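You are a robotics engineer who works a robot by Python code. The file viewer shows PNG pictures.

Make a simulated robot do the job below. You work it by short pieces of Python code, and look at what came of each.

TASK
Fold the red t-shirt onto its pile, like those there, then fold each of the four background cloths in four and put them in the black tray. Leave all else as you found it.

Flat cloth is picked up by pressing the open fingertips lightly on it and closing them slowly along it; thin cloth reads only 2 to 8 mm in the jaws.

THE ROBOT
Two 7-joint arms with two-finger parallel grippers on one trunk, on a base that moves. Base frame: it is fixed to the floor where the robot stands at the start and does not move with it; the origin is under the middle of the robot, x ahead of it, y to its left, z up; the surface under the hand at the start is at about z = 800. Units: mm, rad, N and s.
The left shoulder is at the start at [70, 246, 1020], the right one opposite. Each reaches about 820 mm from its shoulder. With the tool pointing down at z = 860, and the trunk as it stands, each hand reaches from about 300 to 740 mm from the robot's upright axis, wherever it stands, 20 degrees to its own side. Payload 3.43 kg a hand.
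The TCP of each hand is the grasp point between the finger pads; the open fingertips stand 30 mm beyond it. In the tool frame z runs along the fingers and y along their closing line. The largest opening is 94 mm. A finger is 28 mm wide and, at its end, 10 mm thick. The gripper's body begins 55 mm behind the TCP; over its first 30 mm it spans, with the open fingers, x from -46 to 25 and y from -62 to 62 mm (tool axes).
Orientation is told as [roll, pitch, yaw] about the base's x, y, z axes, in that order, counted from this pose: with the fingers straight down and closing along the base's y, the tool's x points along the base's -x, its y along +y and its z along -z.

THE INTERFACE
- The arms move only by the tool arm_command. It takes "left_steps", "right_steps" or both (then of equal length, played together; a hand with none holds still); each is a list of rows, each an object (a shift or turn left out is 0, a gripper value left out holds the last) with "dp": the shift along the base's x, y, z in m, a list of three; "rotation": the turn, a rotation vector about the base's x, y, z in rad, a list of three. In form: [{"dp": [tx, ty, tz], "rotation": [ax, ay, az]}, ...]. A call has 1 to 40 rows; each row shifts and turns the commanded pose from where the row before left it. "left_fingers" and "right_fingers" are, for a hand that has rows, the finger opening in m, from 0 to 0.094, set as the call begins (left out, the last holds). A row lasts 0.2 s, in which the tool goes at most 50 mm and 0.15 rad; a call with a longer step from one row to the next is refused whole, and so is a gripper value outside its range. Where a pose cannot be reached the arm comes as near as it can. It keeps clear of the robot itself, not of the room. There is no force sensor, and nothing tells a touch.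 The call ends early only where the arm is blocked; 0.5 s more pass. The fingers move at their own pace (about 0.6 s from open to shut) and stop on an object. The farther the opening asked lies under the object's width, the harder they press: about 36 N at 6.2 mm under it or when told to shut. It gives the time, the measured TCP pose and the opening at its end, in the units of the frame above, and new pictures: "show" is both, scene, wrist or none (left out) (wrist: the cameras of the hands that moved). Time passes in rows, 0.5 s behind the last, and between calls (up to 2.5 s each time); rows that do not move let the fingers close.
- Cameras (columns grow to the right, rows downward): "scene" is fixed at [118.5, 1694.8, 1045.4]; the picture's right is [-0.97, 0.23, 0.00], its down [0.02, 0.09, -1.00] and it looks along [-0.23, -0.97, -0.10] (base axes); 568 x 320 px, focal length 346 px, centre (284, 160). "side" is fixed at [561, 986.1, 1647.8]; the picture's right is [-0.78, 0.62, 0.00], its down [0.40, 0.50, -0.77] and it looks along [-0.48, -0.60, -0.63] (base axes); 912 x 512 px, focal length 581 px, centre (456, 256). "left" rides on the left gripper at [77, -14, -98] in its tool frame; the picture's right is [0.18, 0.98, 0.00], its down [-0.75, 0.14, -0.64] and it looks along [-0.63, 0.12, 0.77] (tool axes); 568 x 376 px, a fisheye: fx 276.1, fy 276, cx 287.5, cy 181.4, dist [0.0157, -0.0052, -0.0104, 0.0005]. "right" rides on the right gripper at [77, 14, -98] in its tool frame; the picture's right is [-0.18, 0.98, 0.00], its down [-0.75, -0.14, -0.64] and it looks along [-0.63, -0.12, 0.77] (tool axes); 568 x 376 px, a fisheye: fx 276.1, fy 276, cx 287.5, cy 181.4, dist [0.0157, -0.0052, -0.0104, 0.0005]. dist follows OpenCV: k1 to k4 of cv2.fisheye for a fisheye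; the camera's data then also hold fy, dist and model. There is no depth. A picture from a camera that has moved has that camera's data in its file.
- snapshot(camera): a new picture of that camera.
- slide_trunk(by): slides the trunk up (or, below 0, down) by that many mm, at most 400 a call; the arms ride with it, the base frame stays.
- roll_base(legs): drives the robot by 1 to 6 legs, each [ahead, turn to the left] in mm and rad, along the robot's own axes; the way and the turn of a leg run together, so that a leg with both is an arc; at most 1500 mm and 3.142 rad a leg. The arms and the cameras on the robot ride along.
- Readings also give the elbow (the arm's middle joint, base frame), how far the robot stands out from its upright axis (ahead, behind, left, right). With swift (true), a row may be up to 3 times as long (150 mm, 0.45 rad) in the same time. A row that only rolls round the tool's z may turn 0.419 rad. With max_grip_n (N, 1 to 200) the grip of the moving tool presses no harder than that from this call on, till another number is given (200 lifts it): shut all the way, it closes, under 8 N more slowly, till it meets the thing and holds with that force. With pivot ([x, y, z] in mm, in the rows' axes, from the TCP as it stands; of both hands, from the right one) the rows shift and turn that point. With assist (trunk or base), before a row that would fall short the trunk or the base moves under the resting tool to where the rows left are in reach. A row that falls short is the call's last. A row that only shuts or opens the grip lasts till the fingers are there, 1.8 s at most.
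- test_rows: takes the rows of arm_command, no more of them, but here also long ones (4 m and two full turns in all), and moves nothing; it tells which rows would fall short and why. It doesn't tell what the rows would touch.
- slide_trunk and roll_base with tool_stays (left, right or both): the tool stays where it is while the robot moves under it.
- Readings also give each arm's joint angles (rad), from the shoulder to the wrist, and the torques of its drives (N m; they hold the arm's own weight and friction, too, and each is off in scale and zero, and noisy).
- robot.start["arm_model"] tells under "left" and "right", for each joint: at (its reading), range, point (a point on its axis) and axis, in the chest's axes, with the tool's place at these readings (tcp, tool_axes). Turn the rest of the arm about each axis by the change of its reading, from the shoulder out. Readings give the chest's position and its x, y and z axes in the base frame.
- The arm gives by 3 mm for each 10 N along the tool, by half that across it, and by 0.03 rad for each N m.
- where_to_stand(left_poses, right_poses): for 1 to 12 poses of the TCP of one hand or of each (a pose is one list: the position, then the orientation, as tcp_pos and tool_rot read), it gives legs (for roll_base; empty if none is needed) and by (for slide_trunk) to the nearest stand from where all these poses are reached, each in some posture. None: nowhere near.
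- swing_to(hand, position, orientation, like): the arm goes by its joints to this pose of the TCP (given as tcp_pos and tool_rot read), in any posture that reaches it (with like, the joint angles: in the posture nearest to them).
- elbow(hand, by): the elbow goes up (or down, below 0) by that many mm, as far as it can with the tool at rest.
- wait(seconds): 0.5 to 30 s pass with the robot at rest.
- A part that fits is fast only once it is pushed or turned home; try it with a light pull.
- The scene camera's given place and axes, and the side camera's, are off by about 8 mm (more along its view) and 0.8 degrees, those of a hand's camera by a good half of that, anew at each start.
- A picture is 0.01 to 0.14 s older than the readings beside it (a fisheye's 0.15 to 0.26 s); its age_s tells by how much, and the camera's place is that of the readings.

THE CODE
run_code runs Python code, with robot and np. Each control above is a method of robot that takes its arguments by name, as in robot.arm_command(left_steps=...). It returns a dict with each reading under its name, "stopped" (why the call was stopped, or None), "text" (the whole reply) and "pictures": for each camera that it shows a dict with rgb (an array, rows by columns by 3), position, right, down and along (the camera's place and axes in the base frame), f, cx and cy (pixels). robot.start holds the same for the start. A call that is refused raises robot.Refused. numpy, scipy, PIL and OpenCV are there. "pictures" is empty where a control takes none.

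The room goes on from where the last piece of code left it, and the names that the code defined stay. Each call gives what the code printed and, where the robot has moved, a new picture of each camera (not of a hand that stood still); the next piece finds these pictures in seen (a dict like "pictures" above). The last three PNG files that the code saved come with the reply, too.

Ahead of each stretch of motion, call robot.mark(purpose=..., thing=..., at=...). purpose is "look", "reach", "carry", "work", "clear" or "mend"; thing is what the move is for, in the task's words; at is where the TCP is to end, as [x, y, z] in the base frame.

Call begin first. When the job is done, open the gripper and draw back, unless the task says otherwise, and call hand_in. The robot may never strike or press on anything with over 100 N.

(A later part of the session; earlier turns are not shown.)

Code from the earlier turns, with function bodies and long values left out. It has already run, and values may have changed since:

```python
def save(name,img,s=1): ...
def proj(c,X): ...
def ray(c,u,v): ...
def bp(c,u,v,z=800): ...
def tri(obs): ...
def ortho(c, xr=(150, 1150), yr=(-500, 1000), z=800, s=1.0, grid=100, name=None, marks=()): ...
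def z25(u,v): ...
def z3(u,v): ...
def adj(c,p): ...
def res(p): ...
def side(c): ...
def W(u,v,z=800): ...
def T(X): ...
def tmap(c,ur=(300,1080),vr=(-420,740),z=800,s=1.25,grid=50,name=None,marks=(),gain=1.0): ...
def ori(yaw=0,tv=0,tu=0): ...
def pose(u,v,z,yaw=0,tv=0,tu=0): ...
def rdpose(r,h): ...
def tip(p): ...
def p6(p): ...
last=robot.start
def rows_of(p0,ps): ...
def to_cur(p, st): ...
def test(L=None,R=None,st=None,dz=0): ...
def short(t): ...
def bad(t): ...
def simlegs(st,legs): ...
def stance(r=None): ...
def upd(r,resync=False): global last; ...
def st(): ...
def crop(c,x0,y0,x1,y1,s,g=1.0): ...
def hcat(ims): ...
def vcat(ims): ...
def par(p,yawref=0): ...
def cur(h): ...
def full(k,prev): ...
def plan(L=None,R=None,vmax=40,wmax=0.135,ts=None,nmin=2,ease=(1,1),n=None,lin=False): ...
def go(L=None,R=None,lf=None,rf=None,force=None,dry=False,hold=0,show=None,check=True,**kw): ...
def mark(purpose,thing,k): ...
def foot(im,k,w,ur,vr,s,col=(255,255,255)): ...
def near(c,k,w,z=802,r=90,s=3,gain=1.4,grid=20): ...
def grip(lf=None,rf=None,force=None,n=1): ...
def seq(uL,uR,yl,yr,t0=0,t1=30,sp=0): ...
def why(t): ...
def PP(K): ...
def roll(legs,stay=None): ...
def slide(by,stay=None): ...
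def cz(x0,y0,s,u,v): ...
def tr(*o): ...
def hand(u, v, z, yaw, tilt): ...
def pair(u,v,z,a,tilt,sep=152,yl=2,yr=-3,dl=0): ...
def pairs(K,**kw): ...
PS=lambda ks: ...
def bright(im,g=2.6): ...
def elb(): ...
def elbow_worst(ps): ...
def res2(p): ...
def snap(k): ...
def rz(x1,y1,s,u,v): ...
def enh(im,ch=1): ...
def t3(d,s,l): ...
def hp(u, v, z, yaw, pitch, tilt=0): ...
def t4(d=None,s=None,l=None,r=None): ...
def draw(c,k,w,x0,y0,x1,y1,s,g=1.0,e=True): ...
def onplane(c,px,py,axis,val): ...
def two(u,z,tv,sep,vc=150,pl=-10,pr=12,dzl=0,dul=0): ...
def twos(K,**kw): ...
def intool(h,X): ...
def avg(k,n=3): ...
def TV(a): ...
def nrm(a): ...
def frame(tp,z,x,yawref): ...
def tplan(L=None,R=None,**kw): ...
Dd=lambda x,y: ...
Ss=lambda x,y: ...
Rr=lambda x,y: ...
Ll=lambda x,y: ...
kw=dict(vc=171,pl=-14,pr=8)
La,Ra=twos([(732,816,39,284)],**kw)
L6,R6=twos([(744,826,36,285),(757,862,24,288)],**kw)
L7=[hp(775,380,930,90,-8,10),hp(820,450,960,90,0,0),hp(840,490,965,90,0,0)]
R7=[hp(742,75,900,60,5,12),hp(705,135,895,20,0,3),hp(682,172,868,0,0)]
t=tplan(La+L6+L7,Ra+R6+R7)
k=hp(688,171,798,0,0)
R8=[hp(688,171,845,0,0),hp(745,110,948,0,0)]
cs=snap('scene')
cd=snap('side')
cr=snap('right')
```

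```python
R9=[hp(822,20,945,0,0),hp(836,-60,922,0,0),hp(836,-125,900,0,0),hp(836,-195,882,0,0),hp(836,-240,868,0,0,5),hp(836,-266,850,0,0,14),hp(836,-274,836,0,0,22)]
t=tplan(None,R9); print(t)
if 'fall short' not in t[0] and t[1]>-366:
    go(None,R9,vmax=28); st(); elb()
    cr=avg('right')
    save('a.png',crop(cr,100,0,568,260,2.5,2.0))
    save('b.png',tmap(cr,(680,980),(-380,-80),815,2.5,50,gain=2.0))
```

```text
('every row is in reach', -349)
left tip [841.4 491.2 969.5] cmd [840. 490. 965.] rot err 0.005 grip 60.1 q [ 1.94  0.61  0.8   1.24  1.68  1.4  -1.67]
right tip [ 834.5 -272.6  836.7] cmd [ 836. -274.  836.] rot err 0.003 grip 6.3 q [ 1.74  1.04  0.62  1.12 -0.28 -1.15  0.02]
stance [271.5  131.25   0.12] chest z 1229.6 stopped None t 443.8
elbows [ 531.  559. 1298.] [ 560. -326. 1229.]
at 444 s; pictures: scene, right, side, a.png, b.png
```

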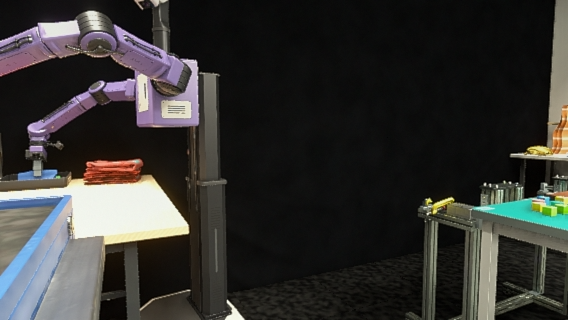

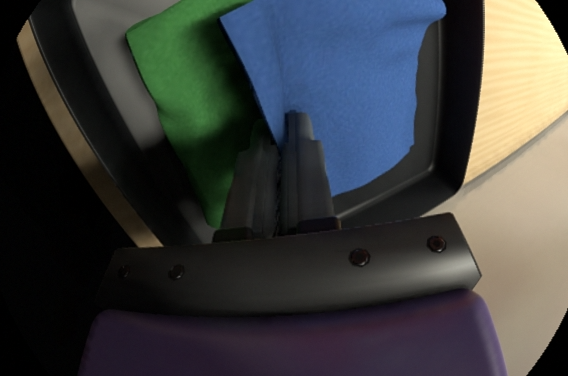

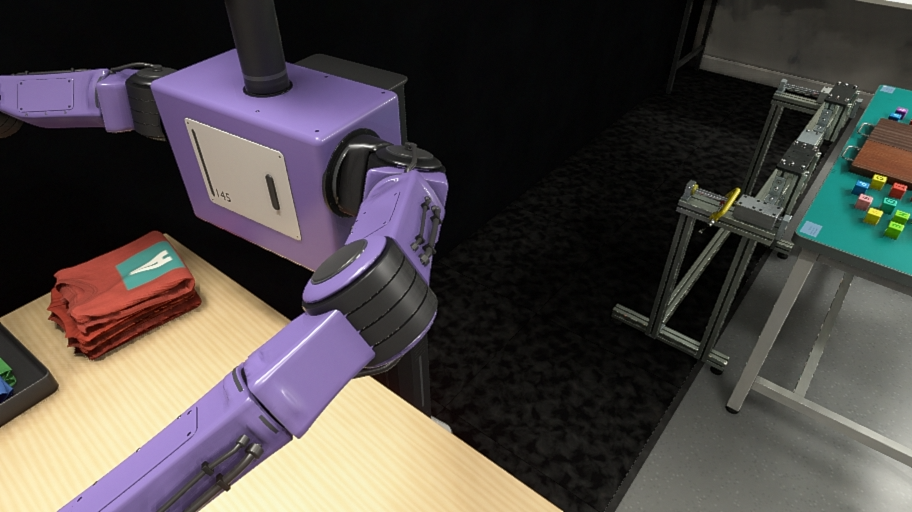

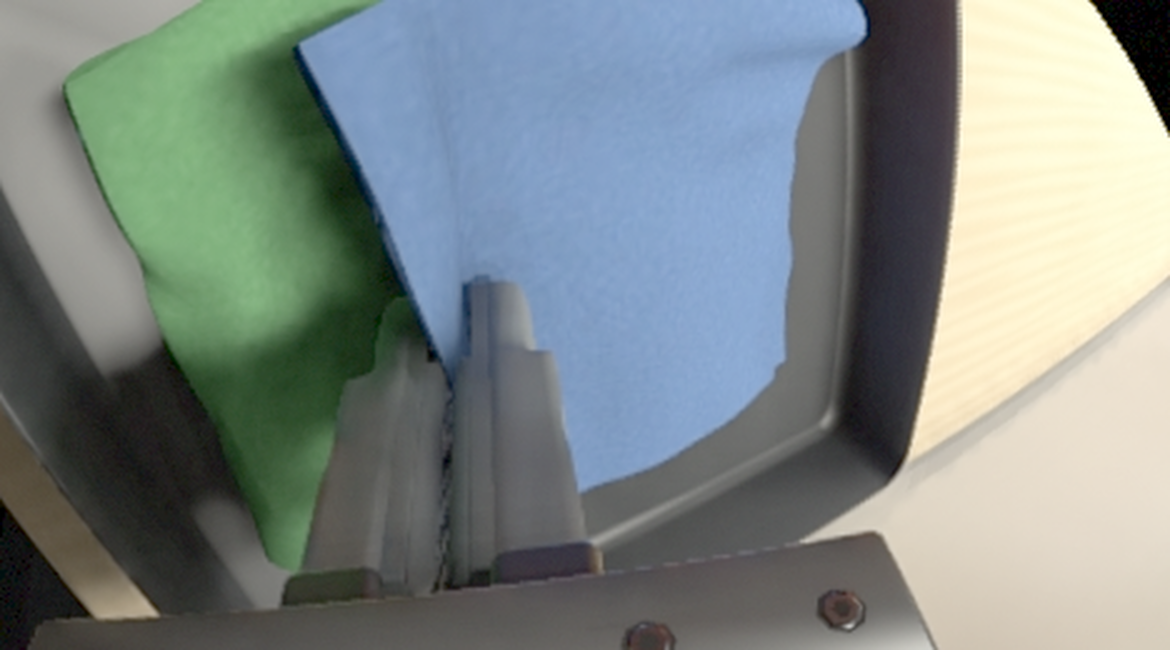

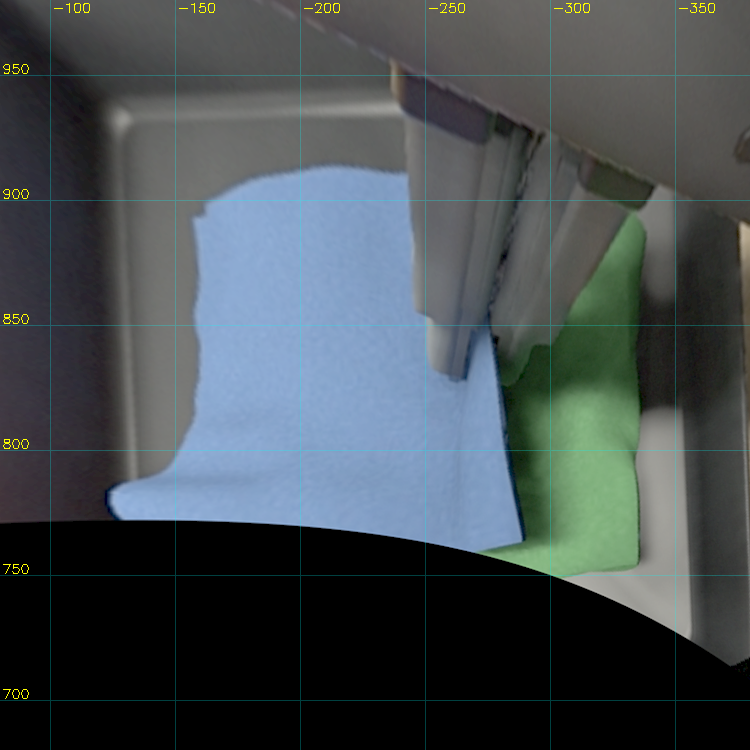

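```python
Rk=[hp(836,-286,844,0,0,17),hp(836,-301,868,0,0,9),hp(830,-285,910,0,0,0),hp(805,-210,955,0,0,-8)]
t=tplan(None,Rk); print(t)
if t[1]>-368:
    mark('clear','blue background cloth',Rk[-1])
    grip(None,20)
    go(None,Rk,vmax=22); st(); elb()
    cr=avg('right'); cd=avg('side'); cl=avg('left')
    save('a.png',hcat([crop(cr,100,0,468,260,2.8,2.0),crop(cd,0,350,50,420,9,1.8)]))
    save('b.png',hcat([tmap(cr,(680,980),(-380,-80),815,2.5,50,gain=2.0),tmap(cl,(760,1060),(400,700),812,2.5,50,gain=2.0)]))
```

```text
('every row is in reach', -359)
left tip [841.3 491.4 969.4] cmd [840. 490. 965.] rot err 0.005 grip 60.1 q [ 1.95  0.61  0.8   1.24  1.68  1.4  -1.67]
right tip [ 802.9 -208.9  957.2] cmd [ 805. -210.  955.] rot err 0.006 grip 19.9 q [ 2.43  0.77  0.21  1.76 -0.83 -1.14  0.89]
stance [271.5  131.25   0.12] chest z 1227.2 stopped None t 447.0
elbows [ 532.  557. 1299.] [ 551. -278. 1367.]
at 447 s; pictures: scene, right, side, a.png, b.png
```

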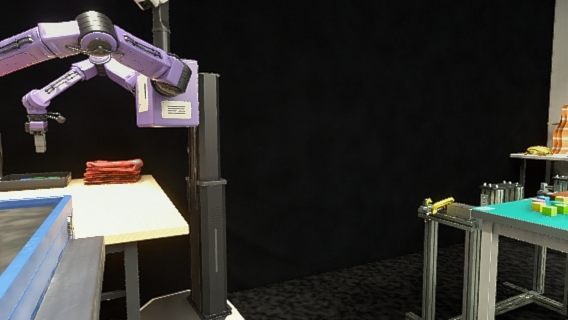

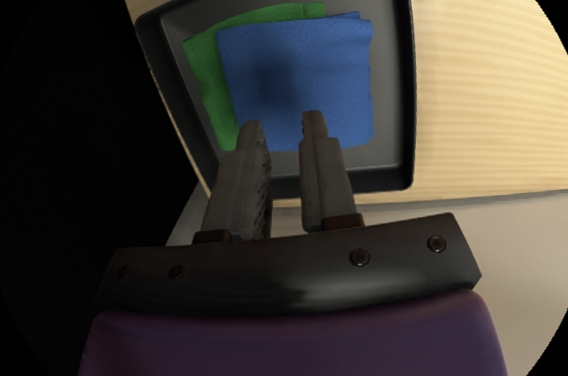

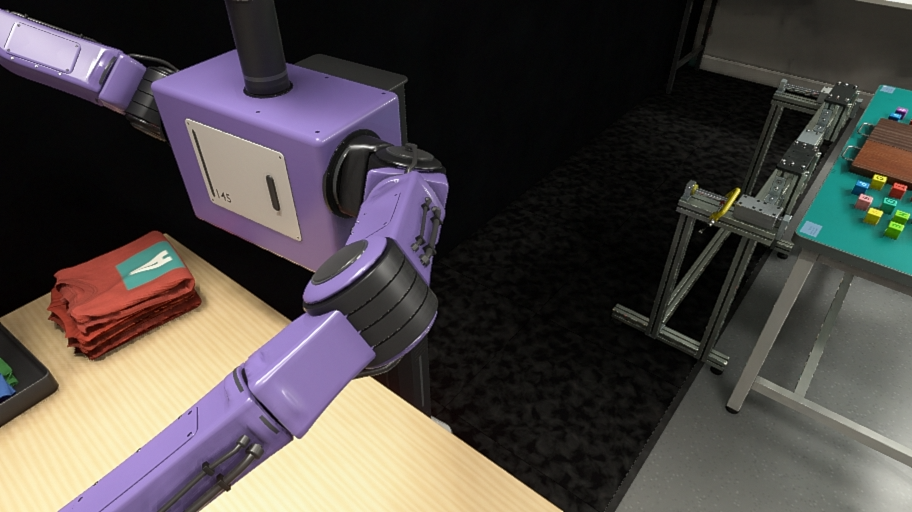

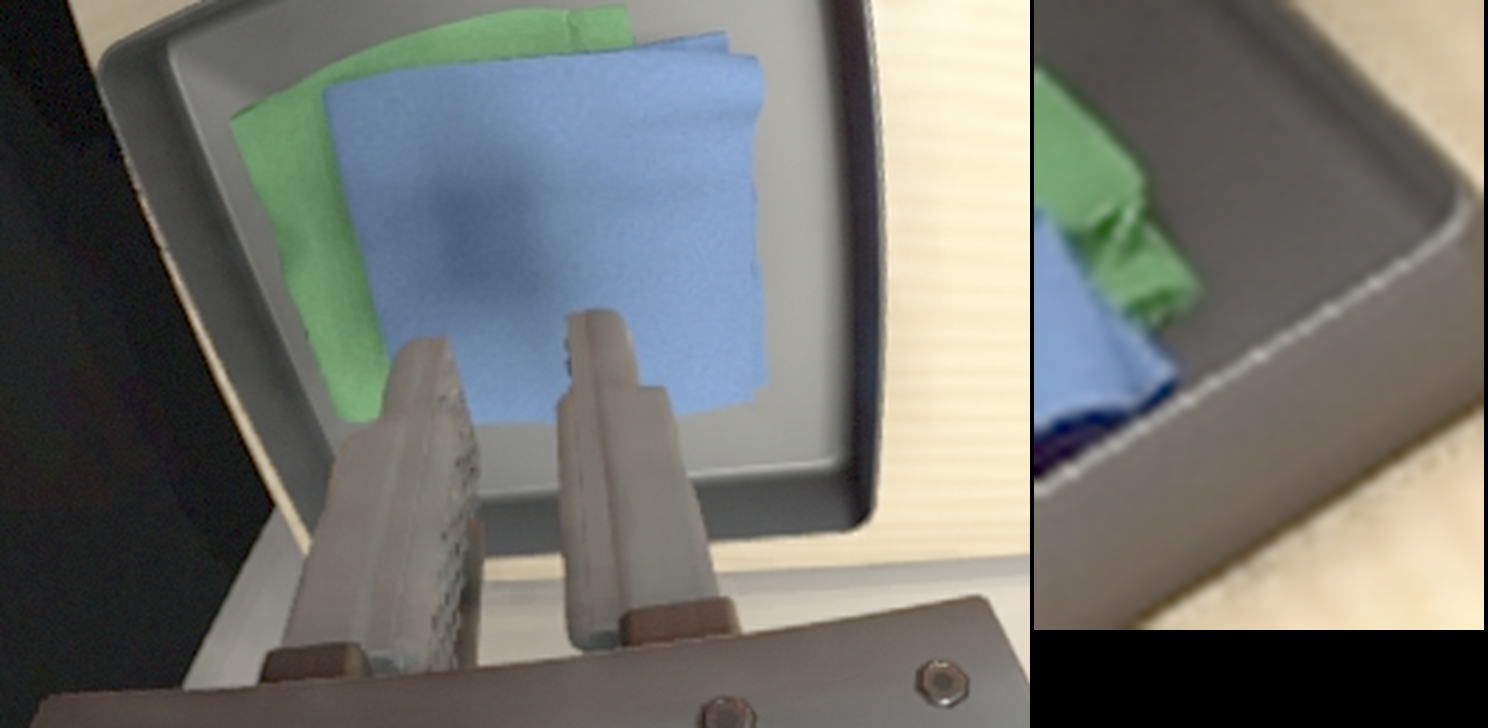

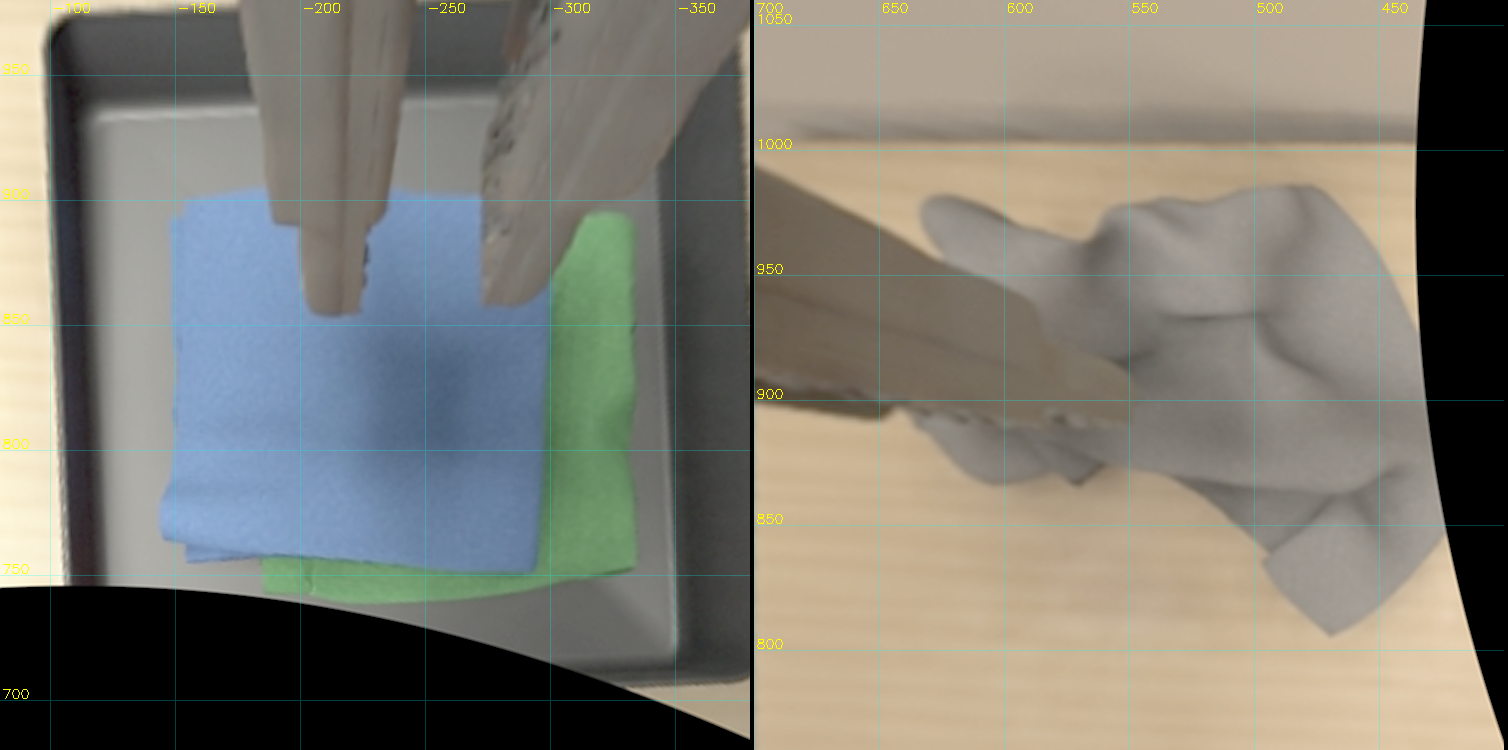

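```python
import inspect
st()
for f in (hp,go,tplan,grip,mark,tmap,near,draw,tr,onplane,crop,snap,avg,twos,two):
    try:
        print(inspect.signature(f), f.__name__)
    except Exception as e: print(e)
cL=snap('left'); cS=snap('side'); cC=snap('scene')
save('a.png',cS['rgb']); save('b.png',crop(cC,0,0,568,320,2,1.0)); save('c.png',crop(cL,0,0,568,376,2,1.0))
```

```text
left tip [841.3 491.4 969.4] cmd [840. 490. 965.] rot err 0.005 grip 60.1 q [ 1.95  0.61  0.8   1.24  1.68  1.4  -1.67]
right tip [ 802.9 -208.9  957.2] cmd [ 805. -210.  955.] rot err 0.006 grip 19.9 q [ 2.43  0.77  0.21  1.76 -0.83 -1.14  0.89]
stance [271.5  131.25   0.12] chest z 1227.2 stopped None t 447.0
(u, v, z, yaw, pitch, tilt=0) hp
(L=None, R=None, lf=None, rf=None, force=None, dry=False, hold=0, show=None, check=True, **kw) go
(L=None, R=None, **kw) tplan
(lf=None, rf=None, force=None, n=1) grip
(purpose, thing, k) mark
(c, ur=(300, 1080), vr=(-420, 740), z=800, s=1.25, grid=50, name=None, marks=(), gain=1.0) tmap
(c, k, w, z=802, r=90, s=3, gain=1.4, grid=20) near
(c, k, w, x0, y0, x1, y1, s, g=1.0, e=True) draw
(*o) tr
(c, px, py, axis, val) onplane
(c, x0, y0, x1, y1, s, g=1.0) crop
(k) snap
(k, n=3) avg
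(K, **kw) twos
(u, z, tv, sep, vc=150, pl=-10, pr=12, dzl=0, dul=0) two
at 447 s; pictures: a.png, b.png, c.png
```

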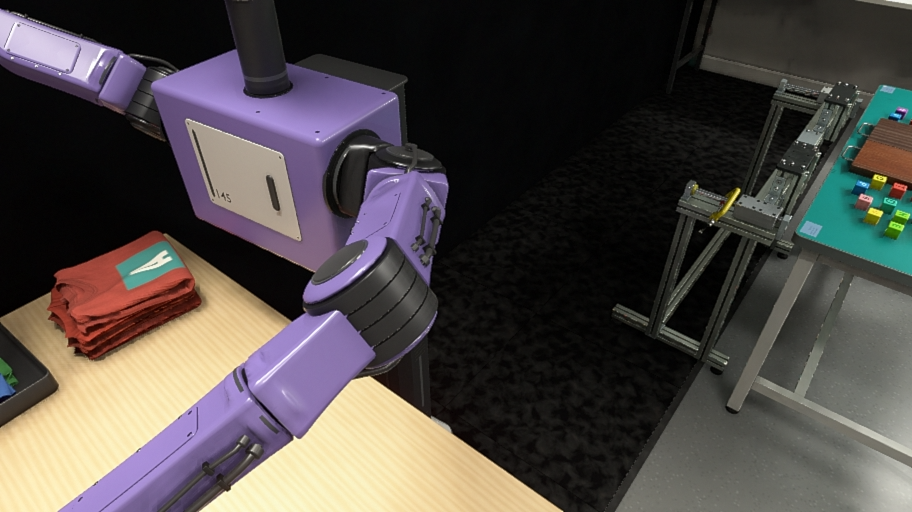

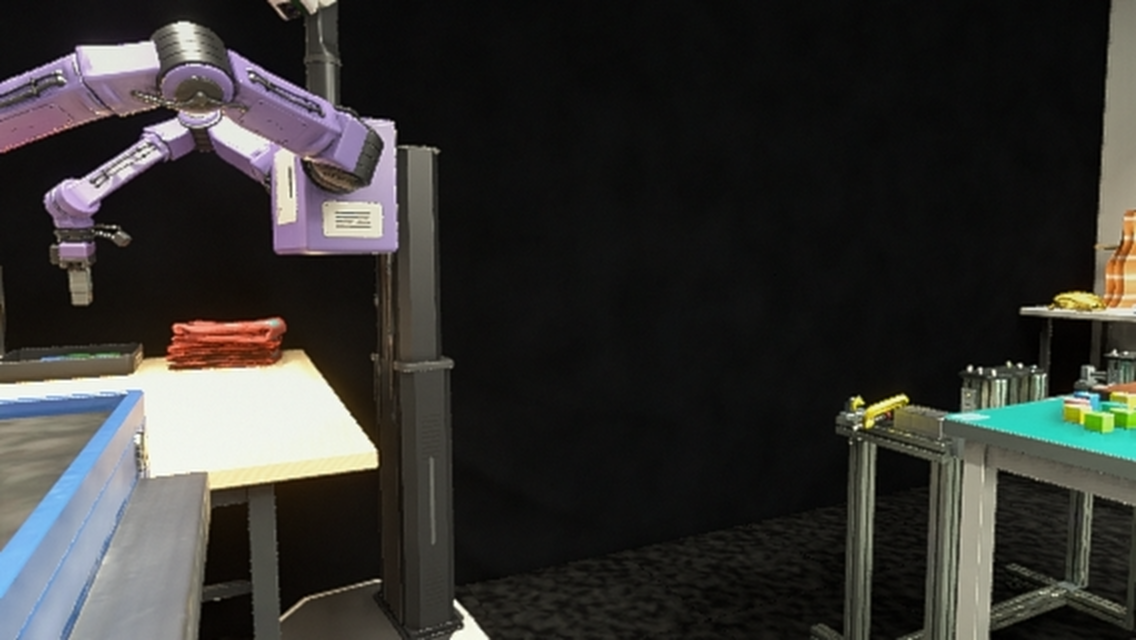

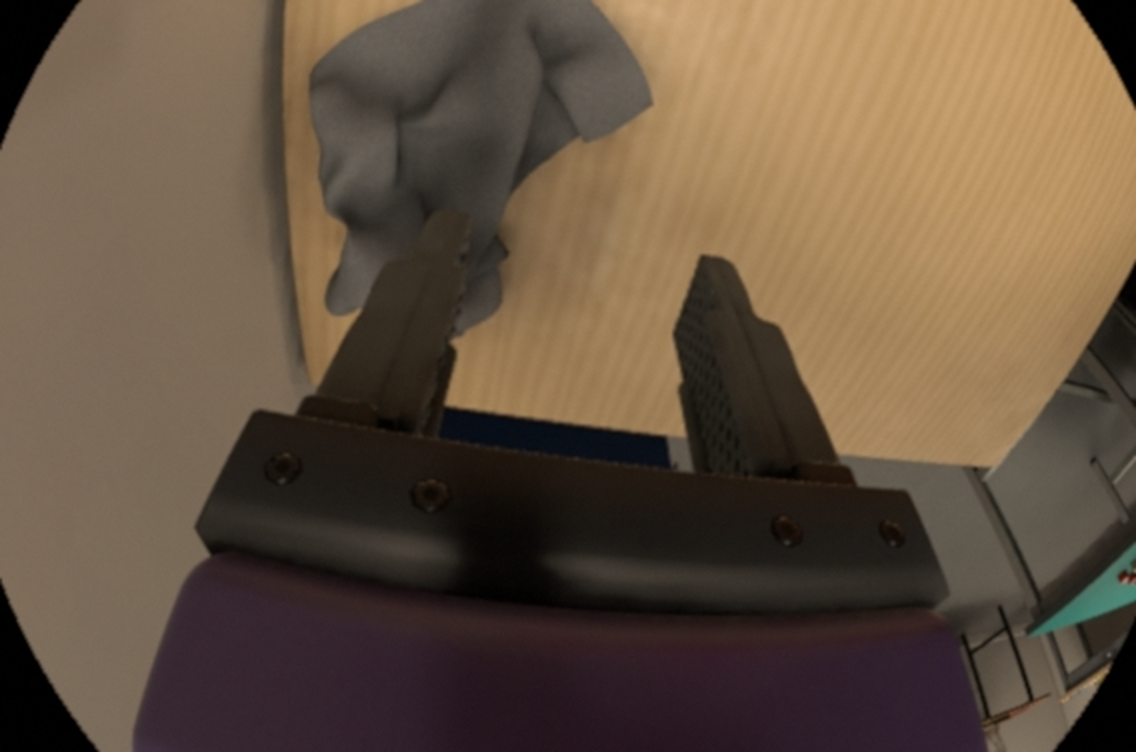

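```python
cL=avg('left')
im=tmap(cL,ur=(740,1040),vr=(380,700),z=808,s=3,grid=20,gain=1.7)
save('a.png',im)
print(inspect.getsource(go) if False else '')
```

```text
at 447 s; pictures: a.png
```

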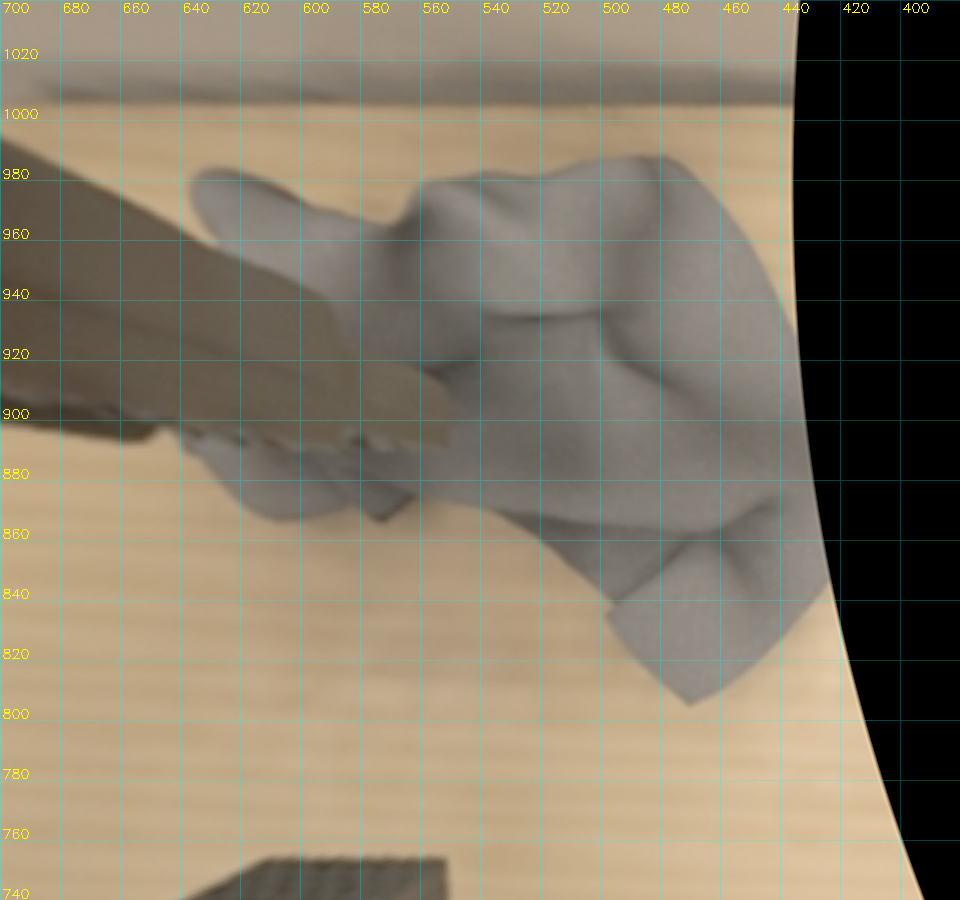

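```python
L=[hp(866,488,885,90,0),hp(874,487,805,90,0)]
R=[hp(800,-60,980,25,5),hp(760,100,1000,65,40),hp(700,175,1010,90,95)]
print(tplan(L,R))
save('a.png',near(cL,L[-1],60,z=808))
```

```text
('every row is in reach', -351)
at 447 s; pictures: scene, side, a.png
```

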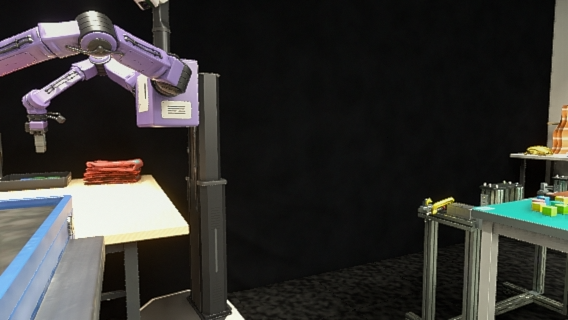

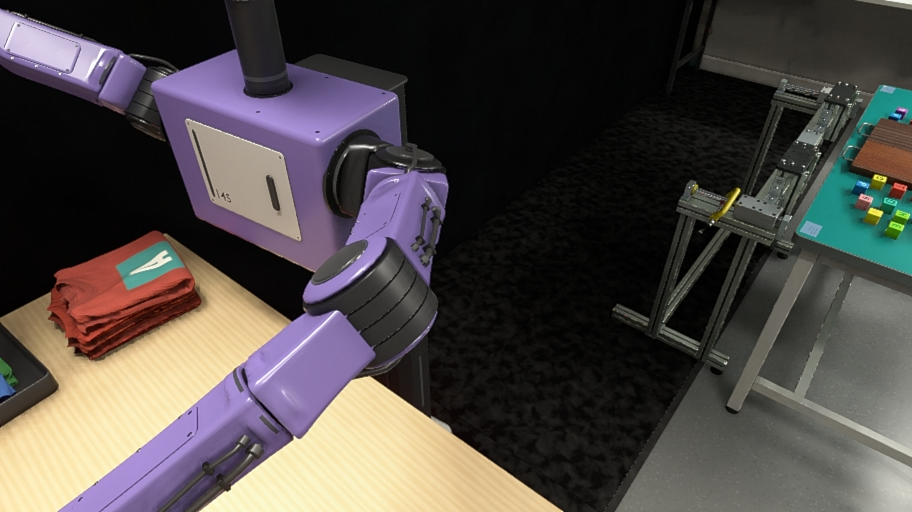

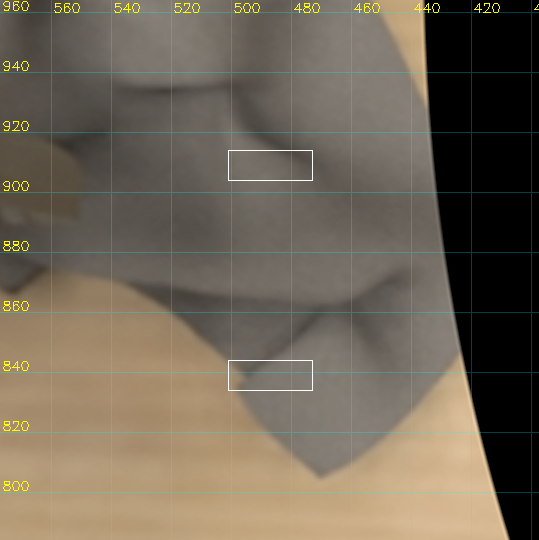

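```python
mark('reach','grey cloth',L[-1])
go(L,R,rf=44)
st()
grip(0,None,40,n=2)
st()
```

```text
left tip [873.1 487.3 808.5] cmd [874. 487. 805.] rot err 0.005 grip 60.1 q [ 1.47  0.36  0.89  0.7   1.76  1.24 -1.8 ]
right tip [ 698.5  175.6 1012.3] cmd [ 700.  175. 1010.] rot err 0.005 grip 44.2 q [ 0.47  0.91  2.15  1.92 -0.16 -0.73 -1.74]
stance [271.5  131.25   0.12] chest z 1227.7 stopped None t 452.3
left tip [873.4 487.  808.3] cmd [874. 487. 805.] rot err 0.005 grip 3.1 q [ 1.46  0.35  0.89  0.69  1.76  1.24 -1.8 ]
right tip [ 698.6  175.6 1012.2] cmd [ 700.  175. 1010.] rot err 0.006 grip 44.2 q [ 0.47  0.91  2.15  1.92 -0.16 -0.73 -1.74]
stance [271.5  131.25   0.12] chest z 1227.7 stopped None t 457.7
at 458 s; pictures: scene, right, left, side
```

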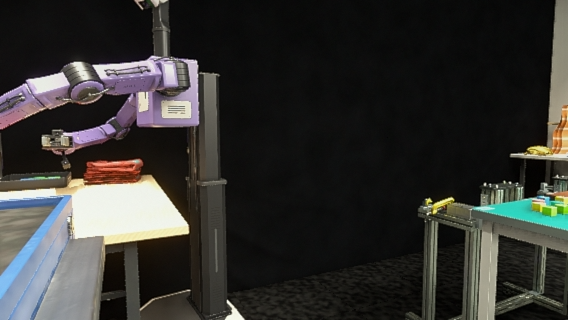

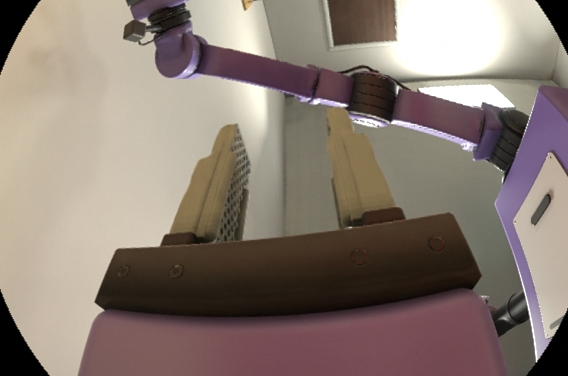

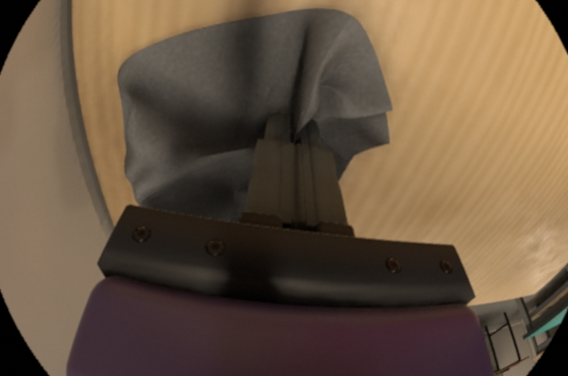

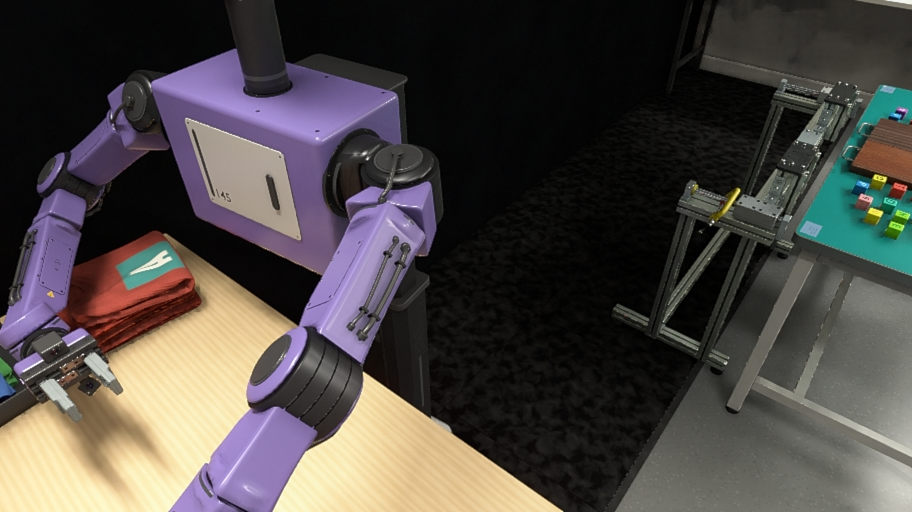

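```python
L=[hp(858,480,930,90,0),hp(790,425,1150,90,0),hp(685,330,1385,90,0)]
print(tplan(L,None))
mark('carry','grey cloth',L[-1])
go(L,None,hold=5)
st()
cR=snap('right'); cL=snap('left')
save('a.png',crop(cR,0,0,568,376,2,1.0))
```

```text
('every row is in reach', None)
left tip [ 685.3  329.1 1389.3] cmd [ 685.  330. 1385.] rot err 0.005 grip 3.1 q [ 2.8   0.36  0.88  1.28  1.72  2.39 -1.92]
right tip [ 698.7  175.6 1012.2] cmd [ 700.  175. 1010.] rot err 0.006 grip 44.2 q [ 0.47  0.91  2.15  1.92 -0.16 -0.73 -1.74]
stance [271.5  131.25   0.12] chest z 1227.5 stopped None t 462.4
at 463 s; pictures: scene, left, side, a.png
```

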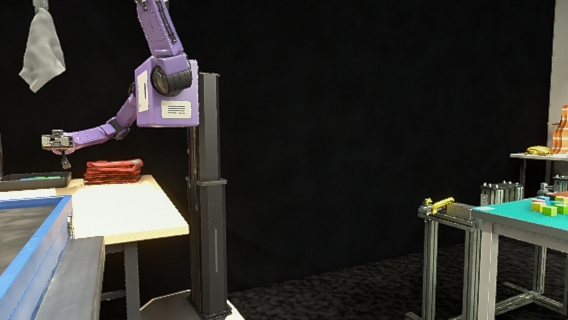

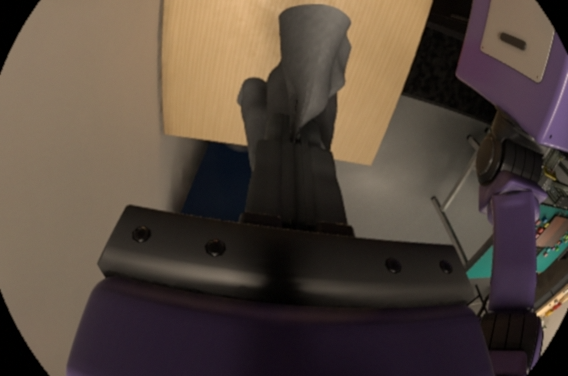

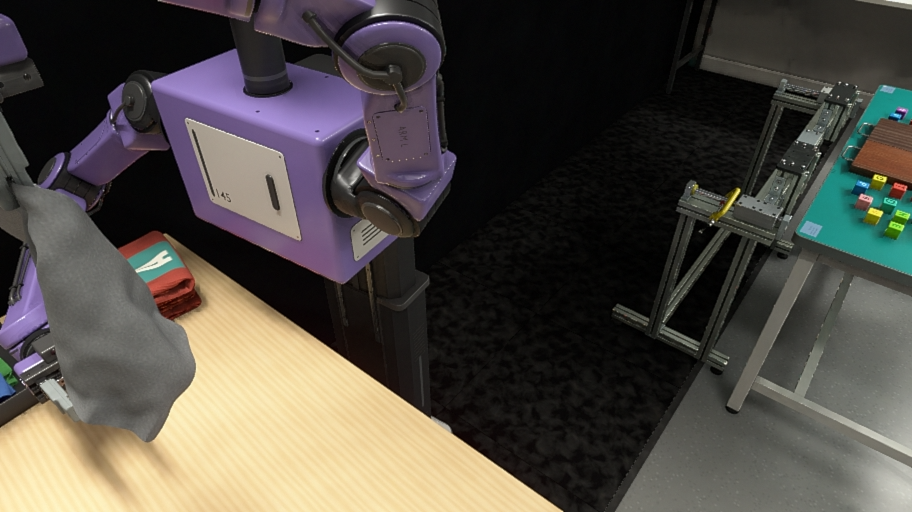

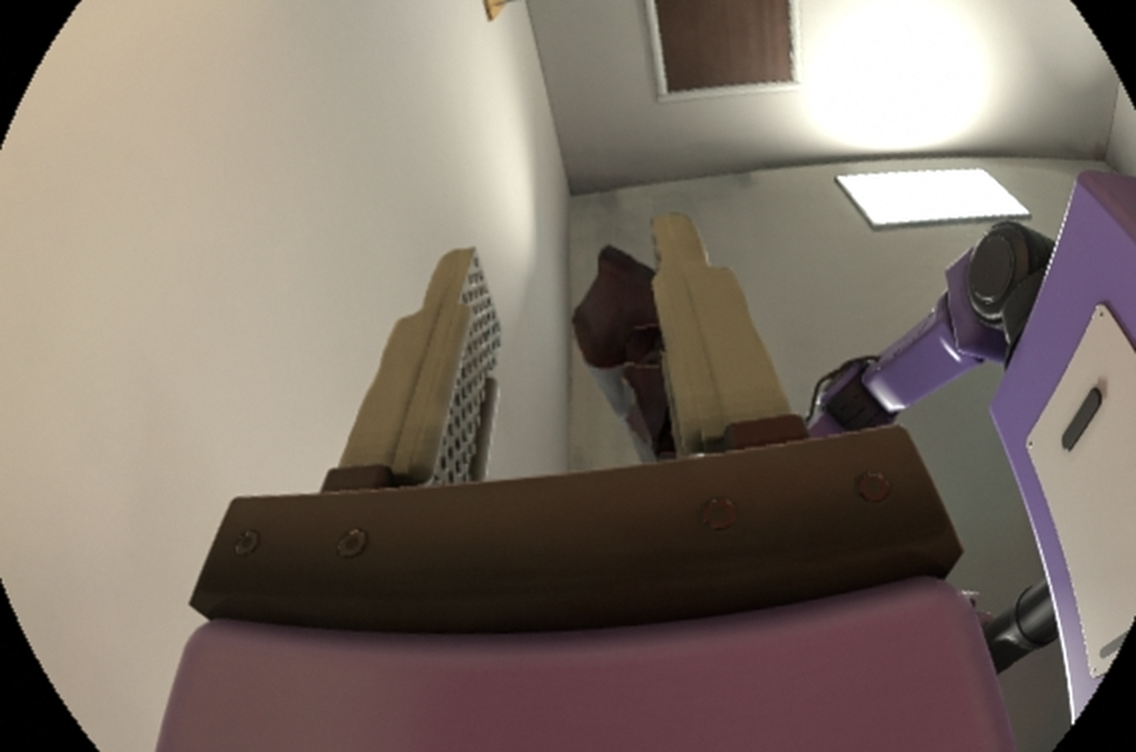

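```python
for i in range(3):
    cC=avg('scene'); 
cS=avg('side'); cC=avg('scene'); cR=avg('right'); cL=avg('left')
save('a.png',hcat([crop(cC,0,0,100,110,7,1.0),crop(cS,0,160,220,460,2.567,1.2)]))
save('b.png',crop(cR,260,100,380,240,6,2.0))
st()
```

```text
left tip [ 685.3  329.1 1389.3] cmd [ 685.  330. 1385.] rot err 0.005 grip 3.1 q [ 2.8   0.36  0.88  1.28  1.72  2.39 -1.92]
right tip [ 698.7  175.6 1012.2] cmd [ 700.  175. 1010.] rot err 0.006 grip 44.2 q [ 0.47  0.91  2.15  1.92 -0.16 -0.73 -1.74]
stance [271.5  131.25   0.12] chest z 1227.5 stopped None t 462.4
at 464 s; pictures: a.png, b.png
```

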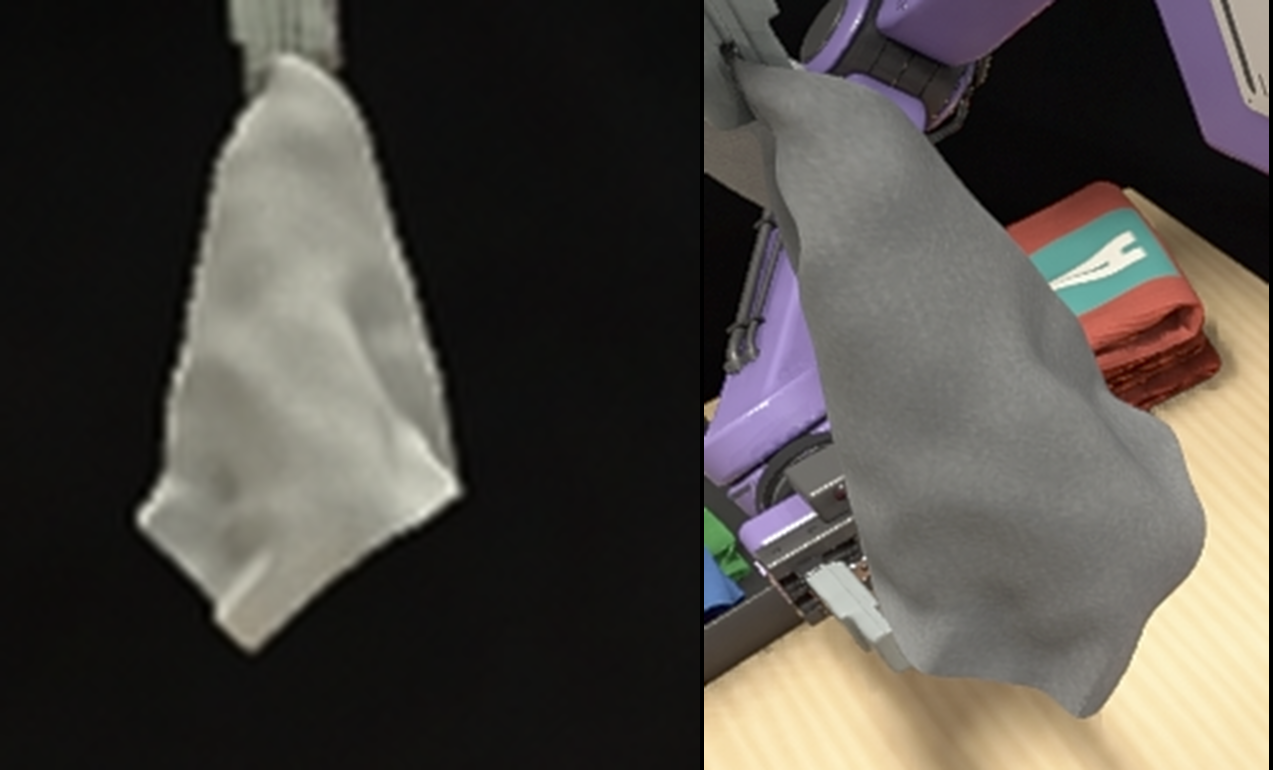

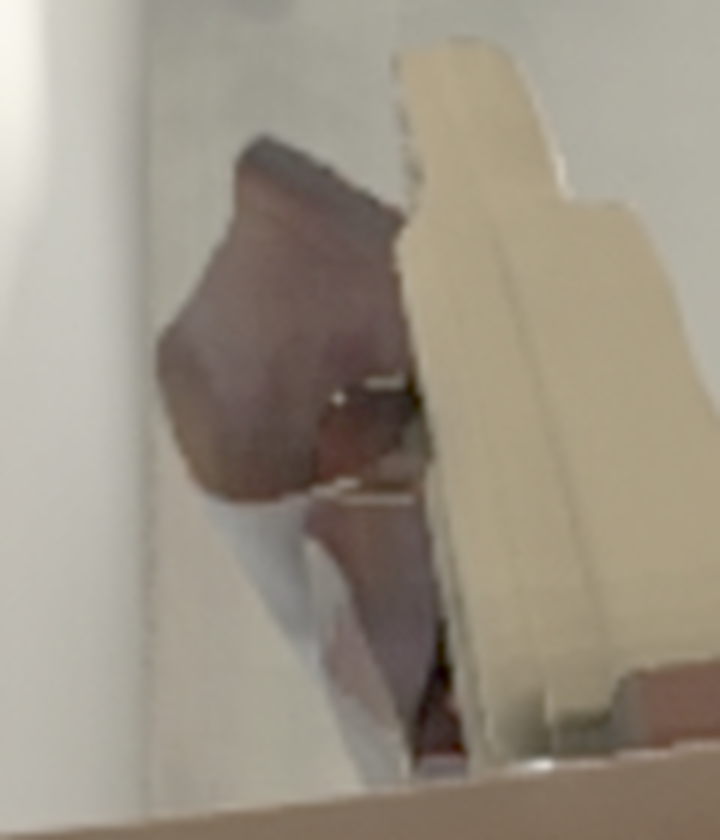

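```python
P0=tr((cC,cz(0,0,7,252,655)),(cS,cz(0,160,2.567,1088-704,717)),(cR,cz(260,100,6,265,135)))
print(P0)
print('left kink',tr((cC,cz(0,0,7,215,615)),(cS,cz(0,160,2.567,1045-704,690)),(cR,cz(260,100,6,236,205))))
print('left pt',tr((cC,cz(0,0,7,140,518)),(cS,cz(0,160,2.567,915-704,668)),(cR,cz(260,100,6,158,355))))
print('right pt',tr((cC,cz(0,0,7,463,490)),(cS,cz(0,160,2.567,1206-704,530))))
print('right mid',tr((cC,cz(0,0,7,350,560)),(cS,cz(0,160,2.567,1155-704,607))))
print(intool('left',P0[0] if isinstance(P0,tuple) else P0) if False else '')
```

```text
(array([ 698.6,  409. , 1150.4]), array([0.5, 2.4, 2. ]))
left kink (array([ 708.3,  402.7, 1167. ]), array([2.5, 1.5, 1.1]))
left pt (array([ 734.9,  393.7, 1205. ]), array([0.2, 0.3, 0. ]))
right pt (array([ 630. ,  424.7, 1215.7]), array([11.1, 11.1]))
right mid (array([ 663.4,  418.9, 1188.5]), array([2.5, 2.5]))
at 464 s; pictures: none, as the robot has not moved
```

```python
L=[hp(655,310,1372,55,0),hp(622,290,1348,19,0)]
R=[hp(700,235,1058,89,119)]
print(tplan(L,R))
```

```text
('every row is in reach', -311)
at 464 s; pictures: scene, side
```

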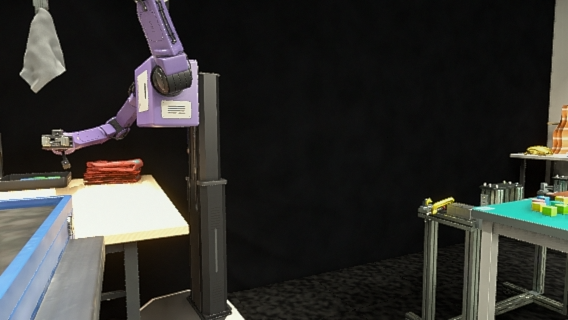

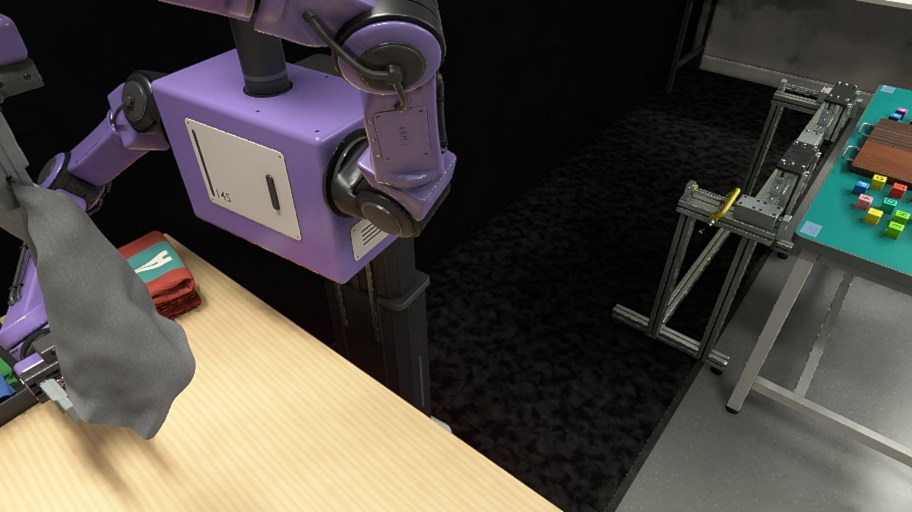

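```python
print(elb())
mark('reach','corner of the grey cloth',R[-1])
go(L,R,hold=5)
st(); print(elb())
for i in range(4): cC=avg('scene')
cS=avg('side'); cC=avg('scene'); cR=avg('right')
save('a.png',hcat([crop(cC,0,0,120,160,5,1.0),crop(cS,0,160,260,460,2.667,1.2)]))
save('b.png',crop(cR,180,0,400,250,4,1.6))
```

```text
elbows [ 413.  477. 1482.] [ 497. -303. 1055.]
None
left tip [ 621.1  289.6 1350.4] cmd [ 622.  290. 1348.] rot err 0.004 grip 3.1 q [ 2.72  0.55  1.2   1.63  1.68  2.31 -2.76]
right tip [ 698.3  236.9 1057.8] cmd [ 700.  235. 1058.] rot err 0.003 grip 44.2 q [ 0.33  0.52  2.27  1.73  0.04 -0.92 -1.96]
stance [271.5  131.25   0.12] chest z 1227.2 stopped None t 467.4
elbows [ 409.  524. 1463.] [ 484. -219.  985.]
None
at 468 s; pictures: scene, right, left, side, a.png, b.png
```

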